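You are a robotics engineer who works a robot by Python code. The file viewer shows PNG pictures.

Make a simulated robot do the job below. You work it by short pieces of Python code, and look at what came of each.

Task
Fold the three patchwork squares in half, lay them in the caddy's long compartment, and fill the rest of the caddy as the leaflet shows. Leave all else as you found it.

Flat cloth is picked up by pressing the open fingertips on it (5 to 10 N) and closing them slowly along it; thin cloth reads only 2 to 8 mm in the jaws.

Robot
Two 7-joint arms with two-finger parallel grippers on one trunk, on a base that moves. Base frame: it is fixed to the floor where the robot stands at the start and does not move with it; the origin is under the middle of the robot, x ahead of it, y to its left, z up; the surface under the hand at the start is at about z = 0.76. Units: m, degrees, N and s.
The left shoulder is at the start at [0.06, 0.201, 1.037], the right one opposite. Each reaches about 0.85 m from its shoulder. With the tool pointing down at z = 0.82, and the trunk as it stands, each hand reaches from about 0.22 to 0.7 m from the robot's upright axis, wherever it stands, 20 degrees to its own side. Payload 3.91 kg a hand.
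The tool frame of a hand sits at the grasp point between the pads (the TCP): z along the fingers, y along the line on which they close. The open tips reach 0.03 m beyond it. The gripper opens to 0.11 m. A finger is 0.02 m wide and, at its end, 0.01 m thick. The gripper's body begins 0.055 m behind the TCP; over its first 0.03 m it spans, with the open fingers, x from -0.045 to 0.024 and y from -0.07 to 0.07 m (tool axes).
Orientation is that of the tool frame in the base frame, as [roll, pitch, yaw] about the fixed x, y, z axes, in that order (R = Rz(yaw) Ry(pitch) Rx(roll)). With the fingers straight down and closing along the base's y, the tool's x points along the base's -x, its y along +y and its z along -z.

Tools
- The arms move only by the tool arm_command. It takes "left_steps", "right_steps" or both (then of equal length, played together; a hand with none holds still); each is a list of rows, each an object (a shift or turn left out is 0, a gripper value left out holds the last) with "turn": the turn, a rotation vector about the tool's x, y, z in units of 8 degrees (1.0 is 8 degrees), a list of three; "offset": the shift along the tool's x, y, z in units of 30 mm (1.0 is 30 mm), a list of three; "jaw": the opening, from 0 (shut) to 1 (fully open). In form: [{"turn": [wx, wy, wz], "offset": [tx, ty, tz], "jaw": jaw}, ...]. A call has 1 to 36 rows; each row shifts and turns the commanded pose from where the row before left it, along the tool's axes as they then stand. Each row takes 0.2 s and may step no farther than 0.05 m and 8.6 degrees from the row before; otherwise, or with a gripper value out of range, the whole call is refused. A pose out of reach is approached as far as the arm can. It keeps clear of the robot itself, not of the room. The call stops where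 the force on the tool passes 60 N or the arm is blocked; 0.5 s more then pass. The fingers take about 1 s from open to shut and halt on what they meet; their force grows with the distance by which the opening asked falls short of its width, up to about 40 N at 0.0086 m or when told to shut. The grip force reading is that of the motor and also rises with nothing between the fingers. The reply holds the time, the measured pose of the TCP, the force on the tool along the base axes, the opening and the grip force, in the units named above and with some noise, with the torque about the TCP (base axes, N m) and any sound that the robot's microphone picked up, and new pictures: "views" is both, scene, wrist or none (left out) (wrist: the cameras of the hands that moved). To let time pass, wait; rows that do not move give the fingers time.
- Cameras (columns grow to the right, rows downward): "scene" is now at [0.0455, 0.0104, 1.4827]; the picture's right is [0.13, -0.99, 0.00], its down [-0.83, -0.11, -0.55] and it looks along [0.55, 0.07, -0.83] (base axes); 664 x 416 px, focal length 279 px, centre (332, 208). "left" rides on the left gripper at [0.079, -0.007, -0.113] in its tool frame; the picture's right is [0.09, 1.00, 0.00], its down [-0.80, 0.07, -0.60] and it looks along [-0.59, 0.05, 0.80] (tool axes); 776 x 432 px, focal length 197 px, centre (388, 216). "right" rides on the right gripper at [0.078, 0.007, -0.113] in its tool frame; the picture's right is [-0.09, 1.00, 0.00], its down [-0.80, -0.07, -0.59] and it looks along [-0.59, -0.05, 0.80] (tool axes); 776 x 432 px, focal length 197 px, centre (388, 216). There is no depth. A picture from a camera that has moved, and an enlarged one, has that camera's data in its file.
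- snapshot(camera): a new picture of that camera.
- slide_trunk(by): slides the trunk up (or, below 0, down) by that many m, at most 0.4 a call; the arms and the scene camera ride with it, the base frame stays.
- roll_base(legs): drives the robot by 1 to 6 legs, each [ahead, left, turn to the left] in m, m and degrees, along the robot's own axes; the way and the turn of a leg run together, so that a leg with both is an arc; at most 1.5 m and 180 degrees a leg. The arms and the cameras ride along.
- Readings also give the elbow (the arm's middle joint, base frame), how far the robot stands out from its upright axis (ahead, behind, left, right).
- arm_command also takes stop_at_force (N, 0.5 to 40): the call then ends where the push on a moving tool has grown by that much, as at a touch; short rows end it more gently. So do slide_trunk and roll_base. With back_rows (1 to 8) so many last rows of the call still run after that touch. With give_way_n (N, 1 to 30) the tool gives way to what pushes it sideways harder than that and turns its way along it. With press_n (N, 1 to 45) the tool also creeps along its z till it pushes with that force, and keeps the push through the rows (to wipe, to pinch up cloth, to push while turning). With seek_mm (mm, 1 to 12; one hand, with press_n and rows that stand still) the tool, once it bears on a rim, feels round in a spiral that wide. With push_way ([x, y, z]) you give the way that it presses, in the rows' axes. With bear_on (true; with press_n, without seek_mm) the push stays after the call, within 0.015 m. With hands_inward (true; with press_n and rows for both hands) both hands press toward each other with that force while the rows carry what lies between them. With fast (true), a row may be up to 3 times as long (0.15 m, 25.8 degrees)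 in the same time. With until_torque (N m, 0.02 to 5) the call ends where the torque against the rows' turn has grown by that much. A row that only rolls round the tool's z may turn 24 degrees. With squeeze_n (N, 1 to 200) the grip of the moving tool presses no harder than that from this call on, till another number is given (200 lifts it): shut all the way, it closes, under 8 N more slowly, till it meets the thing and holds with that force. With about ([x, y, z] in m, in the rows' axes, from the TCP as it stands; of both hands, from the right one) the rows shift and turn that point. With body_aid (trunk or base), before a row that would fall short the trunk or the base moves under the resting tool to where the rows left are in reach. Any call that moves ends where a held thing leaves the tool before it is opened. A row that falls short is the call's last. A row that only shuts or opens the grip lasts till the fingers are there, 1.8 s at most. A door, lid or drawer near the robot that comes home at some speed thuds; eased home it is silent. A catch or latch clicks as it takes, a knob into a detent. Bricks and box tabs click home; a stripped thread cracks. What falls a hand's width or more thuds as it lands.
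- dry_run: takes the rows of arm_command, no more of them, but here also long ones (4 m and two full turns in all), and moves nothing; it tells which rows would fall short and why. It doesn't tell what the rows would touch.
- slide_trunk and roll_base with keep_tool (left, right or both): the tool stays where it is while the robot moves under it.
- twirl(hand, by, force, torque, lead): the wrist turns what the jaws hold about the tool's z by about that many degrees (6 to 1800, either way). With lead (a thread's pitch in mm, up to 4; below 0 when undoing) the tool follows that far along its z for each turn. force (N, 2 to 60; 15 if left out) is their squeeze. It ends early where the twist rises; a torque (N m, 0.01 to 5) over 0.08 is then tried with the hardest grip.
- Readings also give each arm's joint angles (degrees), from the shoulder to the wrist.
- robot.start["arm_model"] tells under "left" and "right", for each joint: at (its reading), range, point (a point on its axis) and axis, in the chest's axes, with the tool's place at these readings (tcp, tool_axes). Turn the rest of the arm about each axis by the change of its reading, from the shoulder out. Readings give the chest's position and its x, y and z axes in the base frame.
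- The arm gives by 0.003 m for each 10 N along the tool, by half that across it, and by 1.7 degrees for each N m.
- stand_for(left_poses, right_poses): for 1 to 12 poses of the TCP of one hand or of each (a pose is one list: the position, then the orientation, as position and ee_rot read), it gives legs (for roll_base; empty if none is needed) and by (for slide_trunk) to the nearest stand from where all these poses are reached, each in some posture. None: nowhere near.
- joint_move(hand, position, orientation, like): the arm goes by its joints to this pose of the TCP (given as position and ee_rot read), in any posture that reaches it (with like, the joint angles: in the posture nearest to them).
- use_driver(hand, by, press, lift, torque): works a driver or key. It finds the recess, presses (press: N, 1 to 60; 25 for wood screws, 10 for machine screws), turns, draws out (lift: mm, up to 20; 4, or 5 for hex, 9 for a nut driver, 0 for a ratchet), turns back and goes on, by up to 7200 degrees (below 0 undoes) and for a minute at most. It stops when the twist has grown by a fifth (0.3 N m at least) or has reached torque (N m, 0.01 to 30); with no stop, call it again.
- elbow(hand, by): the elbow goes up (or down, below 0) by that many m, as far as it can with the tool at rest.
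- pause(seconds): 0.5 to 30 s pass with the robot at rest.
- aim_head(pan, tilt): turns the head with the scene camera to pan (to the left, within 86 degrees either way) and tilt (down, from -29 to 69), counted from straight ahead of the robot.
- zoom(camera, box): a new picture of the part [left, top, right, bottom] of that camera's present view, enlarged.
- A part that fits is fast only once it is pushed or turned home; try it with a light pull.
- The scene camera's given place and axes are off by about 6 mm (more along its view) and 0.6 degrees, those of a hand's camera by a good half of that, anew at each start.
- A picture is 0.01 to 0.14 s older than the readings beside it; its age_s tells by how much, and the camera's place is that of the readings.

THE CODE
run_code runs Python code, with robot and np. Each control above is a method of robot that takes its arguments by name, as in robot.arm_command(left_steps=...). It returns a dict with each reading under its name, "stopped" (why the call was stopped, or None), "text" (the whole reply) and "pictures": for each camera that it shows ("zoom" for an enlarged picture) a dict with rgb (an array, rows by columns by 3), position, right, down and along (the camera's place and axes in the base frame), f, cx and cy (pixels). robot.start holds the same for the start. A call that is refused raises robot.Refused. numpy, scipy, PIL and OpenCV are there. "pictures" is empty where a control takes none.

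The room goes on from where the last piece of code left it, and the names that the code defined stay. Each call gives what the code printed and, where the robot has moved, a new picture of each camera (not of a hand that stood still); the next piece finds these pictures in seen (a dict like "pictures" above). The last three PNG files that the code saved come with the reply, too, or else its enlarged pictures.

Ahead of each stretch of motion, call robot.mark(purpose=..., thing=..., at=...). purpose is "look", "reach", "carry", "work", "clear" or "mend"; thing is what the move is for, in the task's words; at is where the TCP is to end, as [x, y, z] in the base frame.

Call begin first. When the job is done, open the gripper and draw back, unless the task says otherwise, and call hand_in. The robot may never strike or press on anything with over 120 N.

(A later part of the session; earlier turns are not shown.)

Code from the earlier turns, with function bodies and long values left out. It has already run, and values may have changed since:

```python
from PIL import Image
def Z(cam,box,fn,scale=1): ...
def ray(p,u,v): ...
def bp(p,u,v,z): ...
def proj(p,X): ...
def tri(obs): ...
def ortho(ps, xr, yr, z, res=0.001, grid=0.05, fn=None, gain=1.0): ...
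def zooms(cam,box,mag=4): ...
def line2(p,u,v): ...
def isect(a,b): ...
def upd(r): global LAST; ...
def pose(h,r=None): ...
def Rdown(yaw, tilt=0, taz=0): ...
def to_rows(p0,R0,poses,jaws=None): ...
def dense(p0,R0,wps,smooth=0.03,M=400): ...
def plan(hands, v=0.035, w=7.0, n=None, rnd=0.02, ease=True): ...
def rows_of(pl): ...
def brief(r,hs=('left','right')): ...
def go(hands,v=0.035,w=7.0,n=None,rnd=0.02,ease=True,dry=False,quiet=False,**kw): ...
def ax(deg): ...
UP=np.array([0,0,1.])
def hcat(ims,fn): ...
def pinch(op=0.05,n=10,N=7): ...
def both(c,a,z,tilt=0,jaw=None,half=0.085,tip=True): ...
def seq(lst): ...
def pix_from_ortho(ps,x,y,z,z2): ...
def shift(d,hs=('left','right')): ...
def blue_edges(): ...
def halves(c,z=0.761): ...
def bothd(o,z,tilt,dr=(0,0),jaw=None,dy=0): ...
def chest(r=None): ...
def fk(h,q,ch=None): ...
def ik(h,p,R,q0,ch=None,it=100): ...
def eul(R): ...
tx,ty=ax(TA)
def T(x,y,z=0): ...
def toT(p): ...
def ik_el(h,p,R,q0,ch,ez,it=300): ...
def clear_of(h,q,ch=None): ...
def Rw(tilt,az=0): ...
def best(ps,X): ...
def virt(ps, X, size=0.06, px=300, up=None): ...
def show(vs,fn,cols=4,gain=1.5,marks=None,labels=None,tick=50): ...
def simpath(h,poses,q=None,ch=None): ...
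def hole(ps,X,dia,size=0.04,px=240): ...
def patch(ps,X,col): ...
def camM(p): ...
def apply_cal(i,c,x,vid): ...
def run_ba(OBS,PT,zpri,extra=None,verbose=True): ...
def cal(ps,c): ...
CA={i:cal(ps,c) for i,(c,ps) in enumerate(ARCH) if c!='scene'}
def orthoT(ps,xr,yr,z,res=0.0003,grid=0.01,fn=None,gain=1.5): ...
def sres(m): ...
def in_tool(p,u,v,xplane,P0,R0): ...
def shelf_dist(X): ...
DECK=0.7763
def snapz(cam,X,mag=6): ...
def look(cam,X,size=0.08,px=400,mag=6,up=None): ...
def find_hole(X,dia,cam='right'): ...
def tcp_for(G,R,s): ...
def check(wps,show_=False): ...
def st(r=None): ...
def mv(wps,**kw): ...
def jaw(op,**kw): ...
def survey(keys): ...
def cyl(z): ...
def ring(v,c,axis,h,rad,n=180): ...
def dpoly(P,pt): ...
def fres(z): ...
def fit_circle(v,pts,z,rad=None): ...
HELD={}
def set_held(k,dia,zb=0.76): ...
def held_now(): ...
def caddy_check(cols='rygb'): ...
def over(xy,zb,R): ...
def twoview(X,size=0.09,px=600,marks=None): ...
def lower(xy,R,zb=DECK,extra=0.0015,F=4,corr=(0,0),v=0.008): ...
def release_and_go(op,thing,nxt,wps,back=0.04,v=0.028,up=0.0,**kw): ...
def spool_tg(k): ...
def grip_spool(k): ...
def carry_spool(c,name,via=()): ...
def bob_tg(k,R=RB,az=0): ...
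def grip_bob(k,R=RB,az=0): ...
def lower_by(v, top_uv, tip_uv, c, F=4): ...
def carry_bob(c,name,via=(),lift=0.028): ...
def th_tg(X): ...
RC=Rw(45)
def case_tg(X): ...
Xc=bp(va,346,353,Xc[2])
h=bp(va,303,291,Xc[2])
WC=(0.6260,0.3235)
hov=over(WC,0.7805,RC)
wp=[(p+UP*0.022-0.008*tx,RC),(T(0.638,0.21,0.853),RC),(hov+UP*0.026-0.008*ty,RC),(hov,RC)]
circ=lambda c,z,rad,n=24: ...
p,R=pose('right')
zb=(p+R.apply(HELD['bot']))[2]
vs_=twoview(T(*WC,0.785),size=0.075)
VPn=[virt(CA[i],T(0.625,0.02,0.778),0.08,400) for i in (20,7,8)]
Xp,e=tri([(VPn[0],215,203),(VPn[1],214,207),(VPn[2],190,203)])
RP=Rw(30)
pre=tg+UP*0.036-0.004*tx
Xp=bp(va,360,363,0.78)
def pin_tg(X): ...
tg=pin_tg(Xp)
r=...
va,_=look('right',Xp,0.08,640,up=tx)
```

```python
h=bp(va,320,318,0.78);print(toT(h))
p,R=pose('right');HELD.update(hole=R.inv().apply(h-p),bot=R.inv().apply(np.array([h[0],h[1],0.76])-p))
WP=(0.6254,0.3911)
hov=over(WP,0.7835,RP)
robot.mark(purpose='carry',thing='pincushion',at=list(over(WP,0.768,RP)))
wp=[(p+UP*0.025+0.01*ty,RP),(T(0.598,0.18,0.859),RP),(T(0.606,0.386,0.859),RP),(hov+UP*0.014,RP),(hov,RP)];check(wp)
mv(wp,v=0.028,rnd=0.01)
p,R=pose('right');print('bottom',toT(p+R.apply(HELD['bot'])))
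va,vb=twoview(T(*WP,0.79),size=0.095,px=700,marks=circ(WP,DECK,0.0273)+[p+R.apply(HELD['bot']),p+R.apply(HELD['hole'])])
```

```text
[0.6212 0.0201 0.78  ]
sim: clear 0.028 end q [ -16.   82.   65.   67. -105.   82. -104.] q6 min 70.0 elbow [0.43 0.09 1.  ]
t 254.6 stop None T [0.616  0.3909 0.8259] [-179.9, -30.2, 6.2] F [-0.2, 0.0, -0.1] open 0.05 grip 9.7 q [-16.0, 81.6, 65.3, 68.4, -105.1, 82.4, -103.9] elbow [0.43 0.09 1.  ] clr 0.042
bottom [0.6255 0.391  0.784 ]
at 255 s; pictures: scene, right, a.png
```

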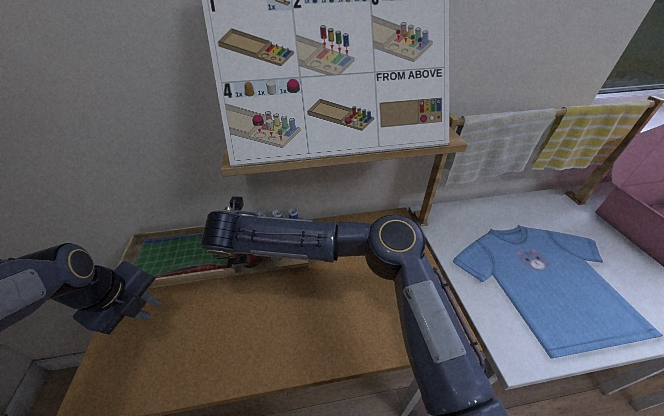

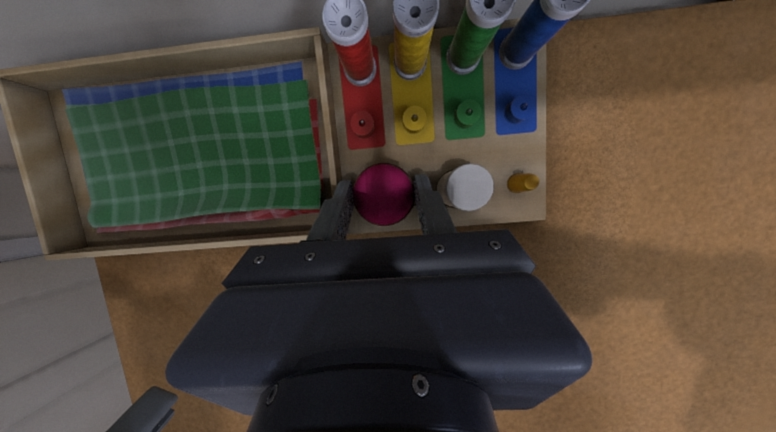

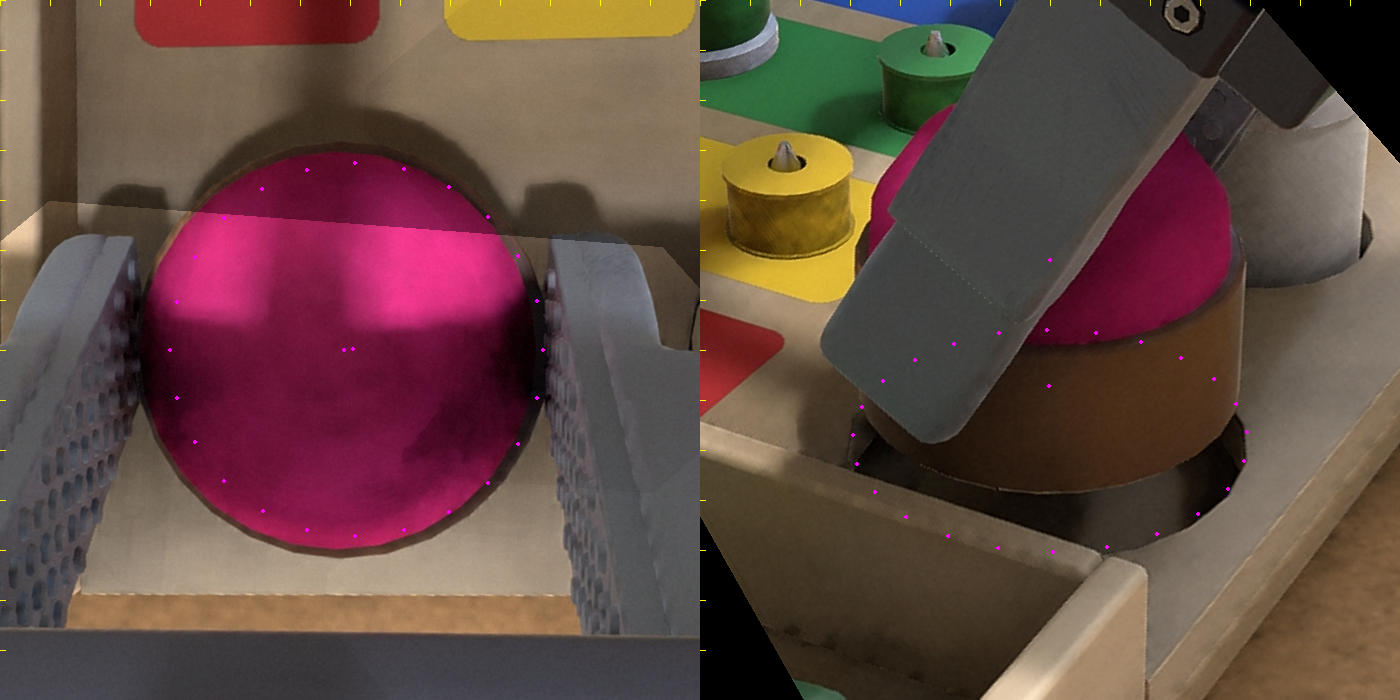

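```python
r=lower(WP,RP,zb=0.768,extra=0.001,v=0.005)
p,R=pose('right');zb=(p+R.apply(HELD['bot']))[2]
vs_=twoview(T(*WP,0.78),size=0.095,px=700)
```

```text
t 256.0 stop None T [0.616  0.3905 0.8099] [-179.9, -30.3, 6.2] F [0.8, 0.3, 2.6] open 0.05 grip 10.4 q [-15.5, 82.6, 64.0, 69.2, -105.9, 81.0, -102.7] elbow [0.43 0.09 1.  ] clr 0.055
bottom now [0.6256 0.3906 0.7681]
at 256 s; pictures: scene, right, a.png
```

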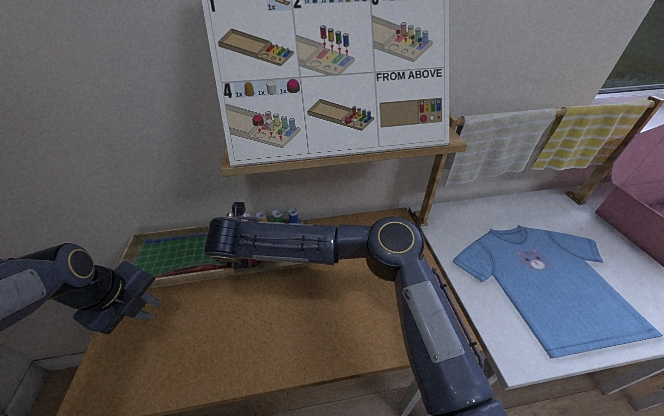

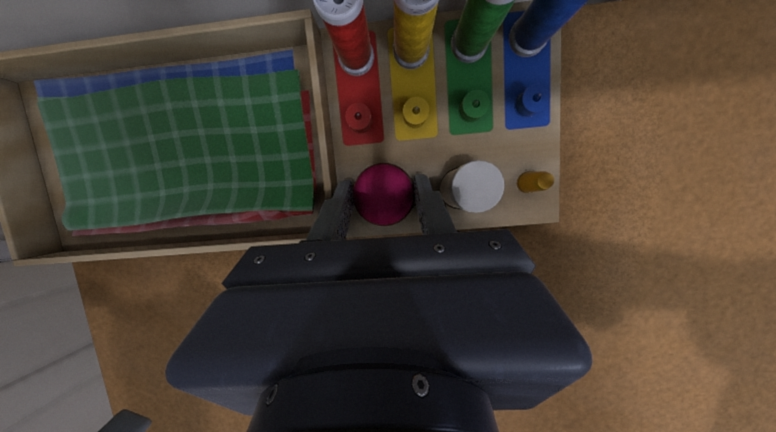

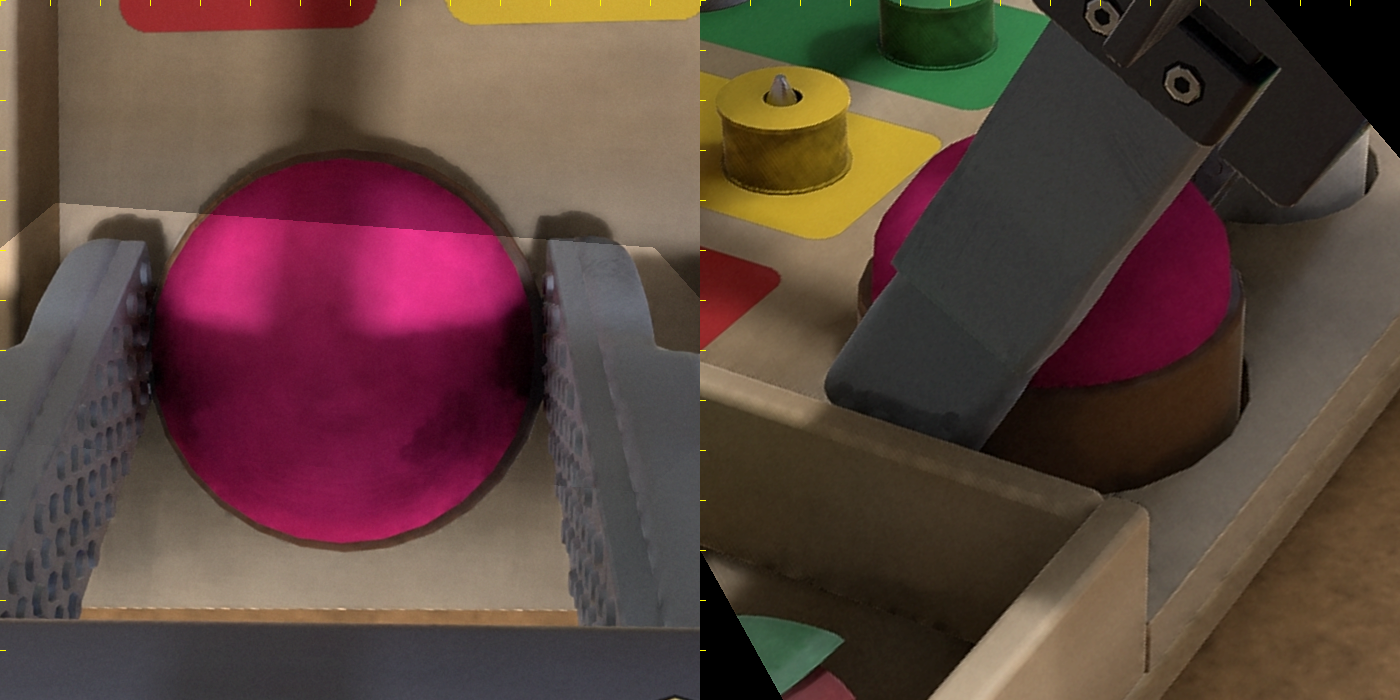

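```python
p,R=pose('right');b=p-R.apply([0,0,0.045]);end=T(0.49,0.33,0.895)
robot.mark(purpose='clear',thing='pincushion',at=list(end))
jaw(0.055)
wp=[(b,R),(end,Rw(48),0.11)];check(wp)
mv(wp,v=0.024,rnd=0.012)
ZF=cal(zooms('right',[120,30,520,200],6),'right')
orthoT(ZF,(0.56,0.80),(0.21,0.76),0.778,res=0.0004,grid=0.05,fn='a.png',gain=1.6)
Z('scene',[115,195,325,290],'b.png',2)
Z('left',[440,0,660,270],'c.png',1.6)
```

```text
t 256.8 stop None T [0.6157 0.3904 0.8087] [180.0, -30.2, 6.3] F [-0.3, -0.3, 0.5] open 0.0551 grip 0.2 q [-15.5, 82.6, 63.9, 69.2, -105.8, 80.9, -102.7] elbow [0.43 0.09 1.  ] clr 0.055
sim: clear 0.049 end q [ -11.   65.   68.  108. -111.   93.  -76.] q6 min 82.0 elbow [0.4  0.03 1.08]
t 259.2 stop None T [0.4904 0.3304 0.8963] [179.8, -47.9, 6.4] F [0.4, -0.2, -0.3] open 0.11 grip 0.1 q [-10.7, 65.6, 68.6, 108.3, -111.3, 93.9, -76.5] elbow [0.4  0.03 1.08] clr 0.101
at 259 s; pictures: scene, right, a.png, b.png, c.png
```

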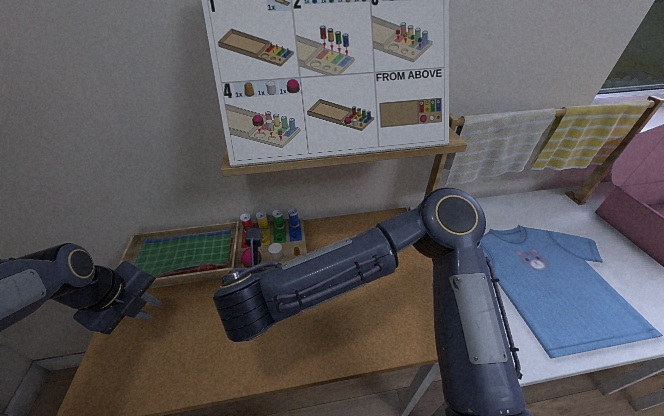

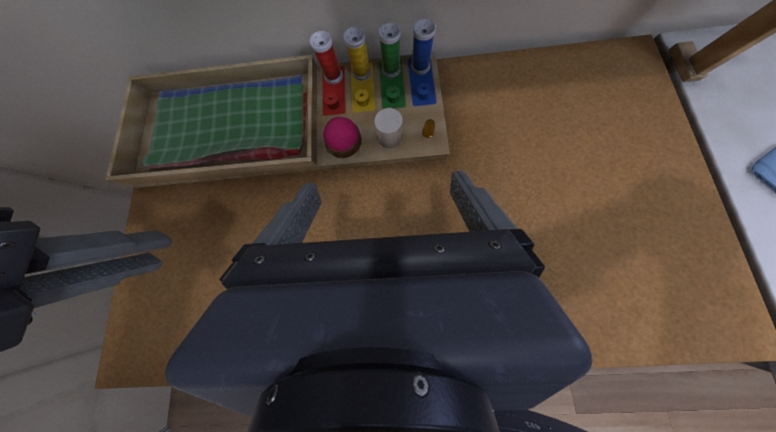

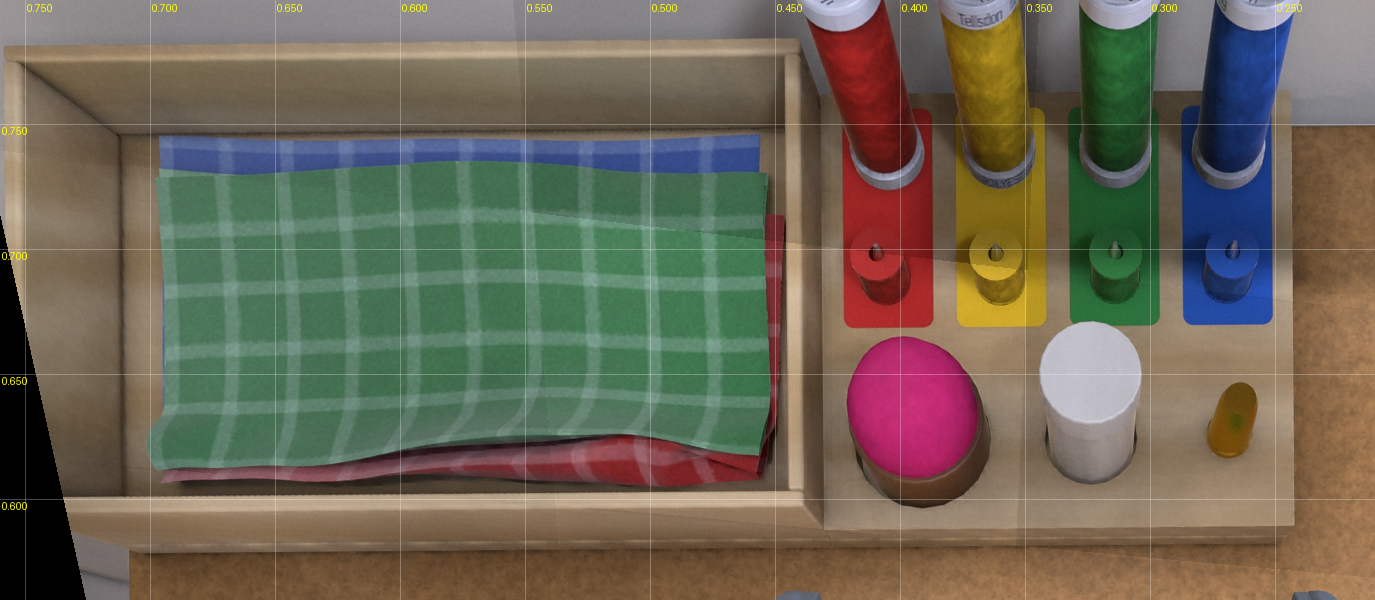

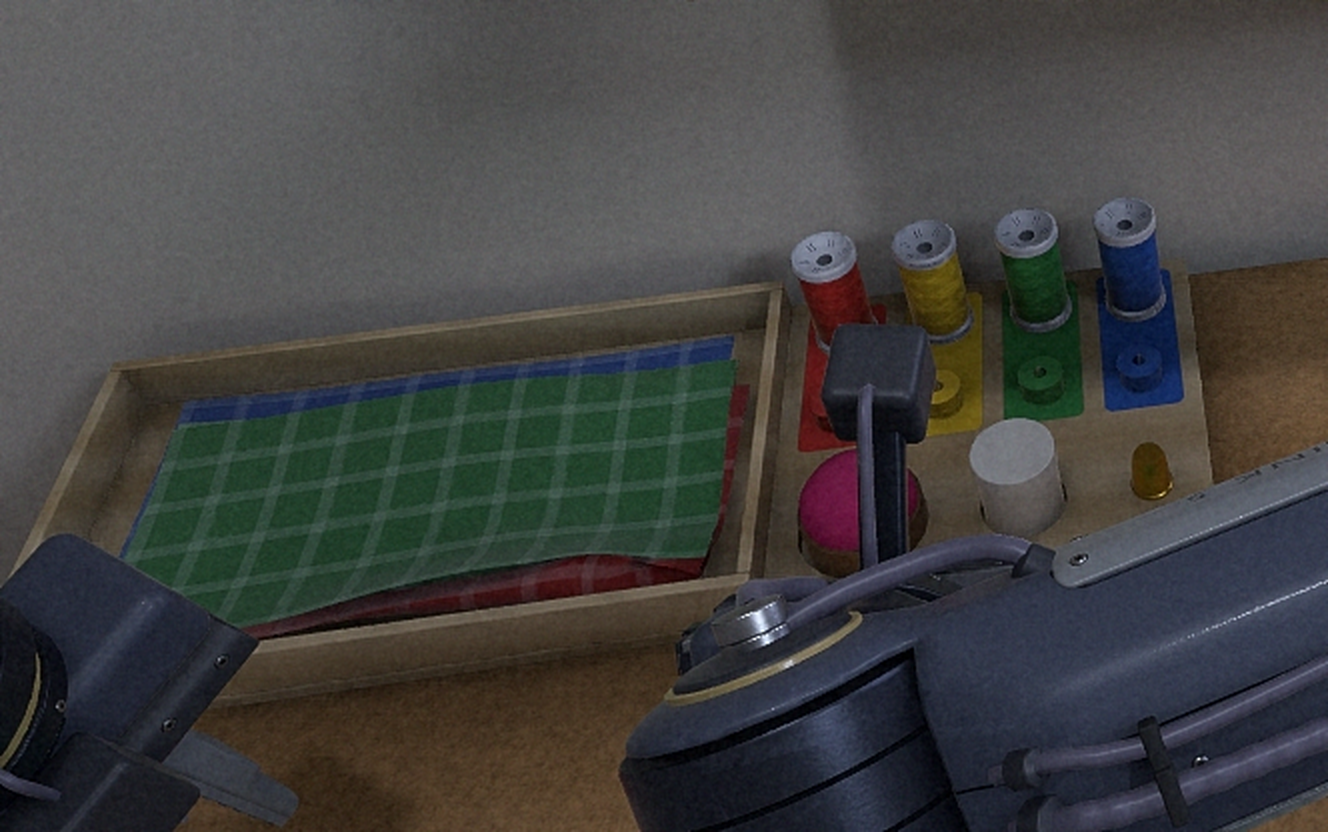

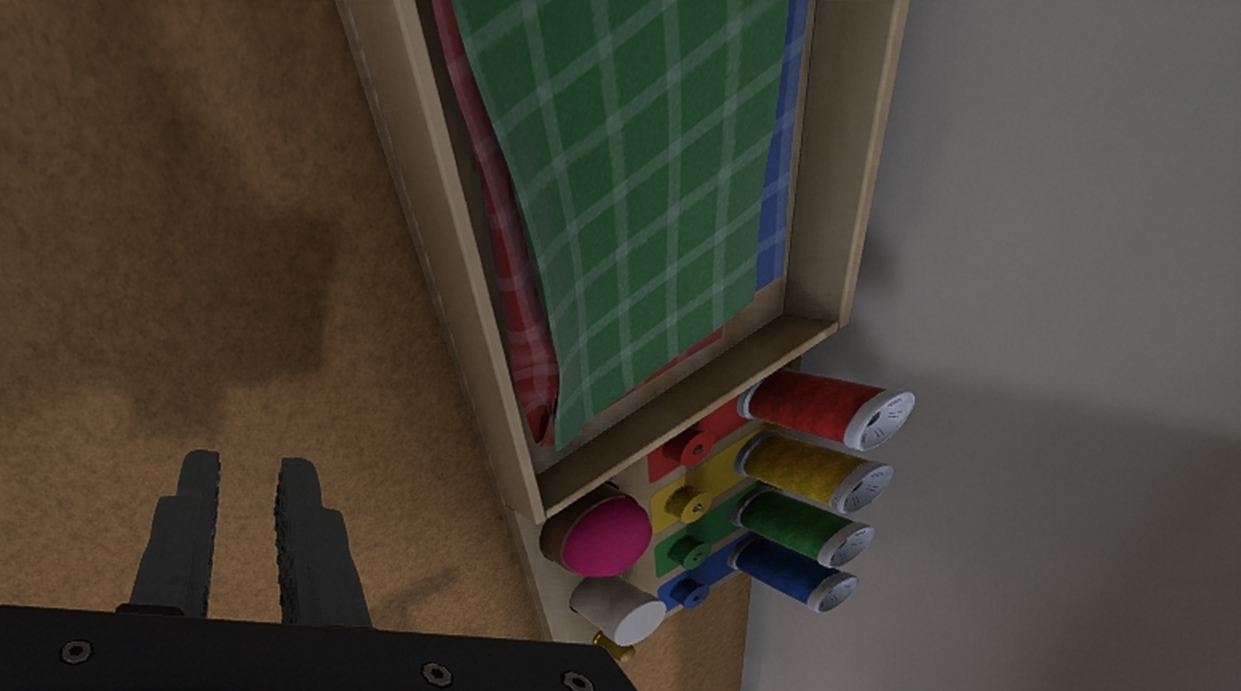

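```python
ZLf=cal(zooms('left',[450,0,630,190],6),'left')
ims=[]
for z in (0.783,0.790):
    a=np.array(orthoT(ZF,(0.59,0.66),(0.43,0.62),z,res=0.00025,grid=0.01,gain=2)); b=np.array(orthoT(ZLf,(0.59,0.66),(0.43,0.62),z,res=0.00025,grid=0.01,gain=3))
    ims.append(Image.fromarray(np.vstack([a,b])))
hcat(ims,'a.png')
```

```text
at 259 s; pictures: a.png
```

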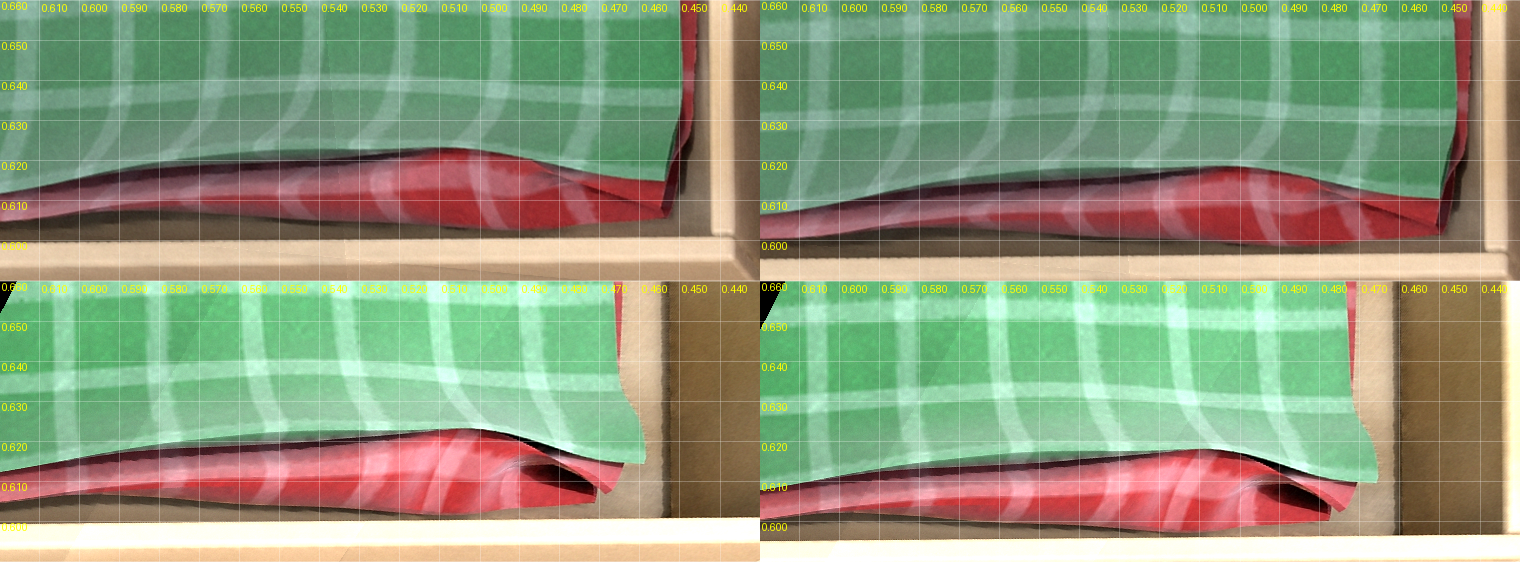

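```python
robot.mark(purpose='clear',thing='caddy',at=list(pose('left')[0]))
r=upd(robot.arm_command(left_steps=[{'jaw':1.0}]));brief(r)
```

```text
t 260.5 stopped: None base [0.0313, 0.2638, 0.3] chest z 0.9238
  left [0.4042, 0.6243, 0.8657] [165.1, -5.1, 60.9] F [0.1, 0.1, -0.2] open 0.11 grip 0.0 elb [0.095, 0.586, 1.24] q [43.0, 1.1, 20.6, 117.6, -14.5, 41.3, -136.2]
  right [0.4519, 0.3816, 0.896] [179.7, -47.9, 6.4] F [0.3, -0.1, -0.2] open 0.11 grip 0.1 elb [0.396, 0.071, 1.075] q [-10.7, 65.6, 68.6, 108.3, -111.2, 93.9, -76.5]
   | left joints allow a turn about the tool's z of: [30.0, -300.0]
at 261 s; pictures: scene, left
```

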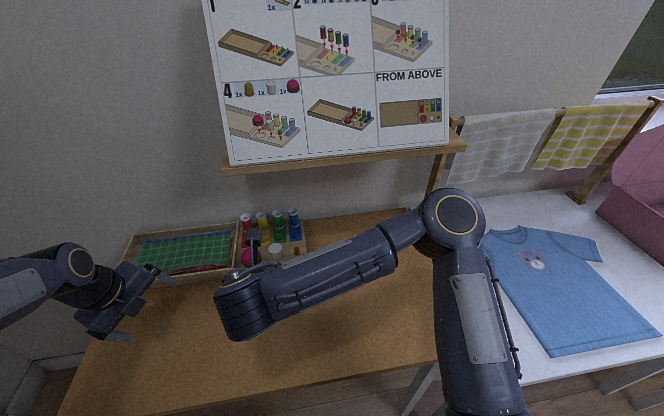

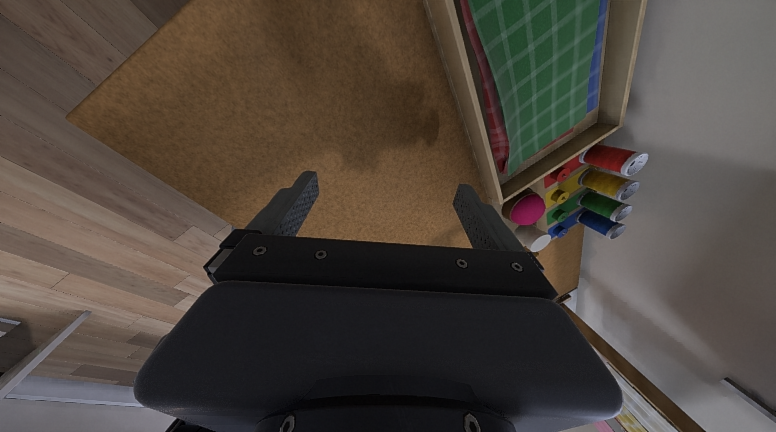

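Request:
hand_in()

```text
Handed in.
```

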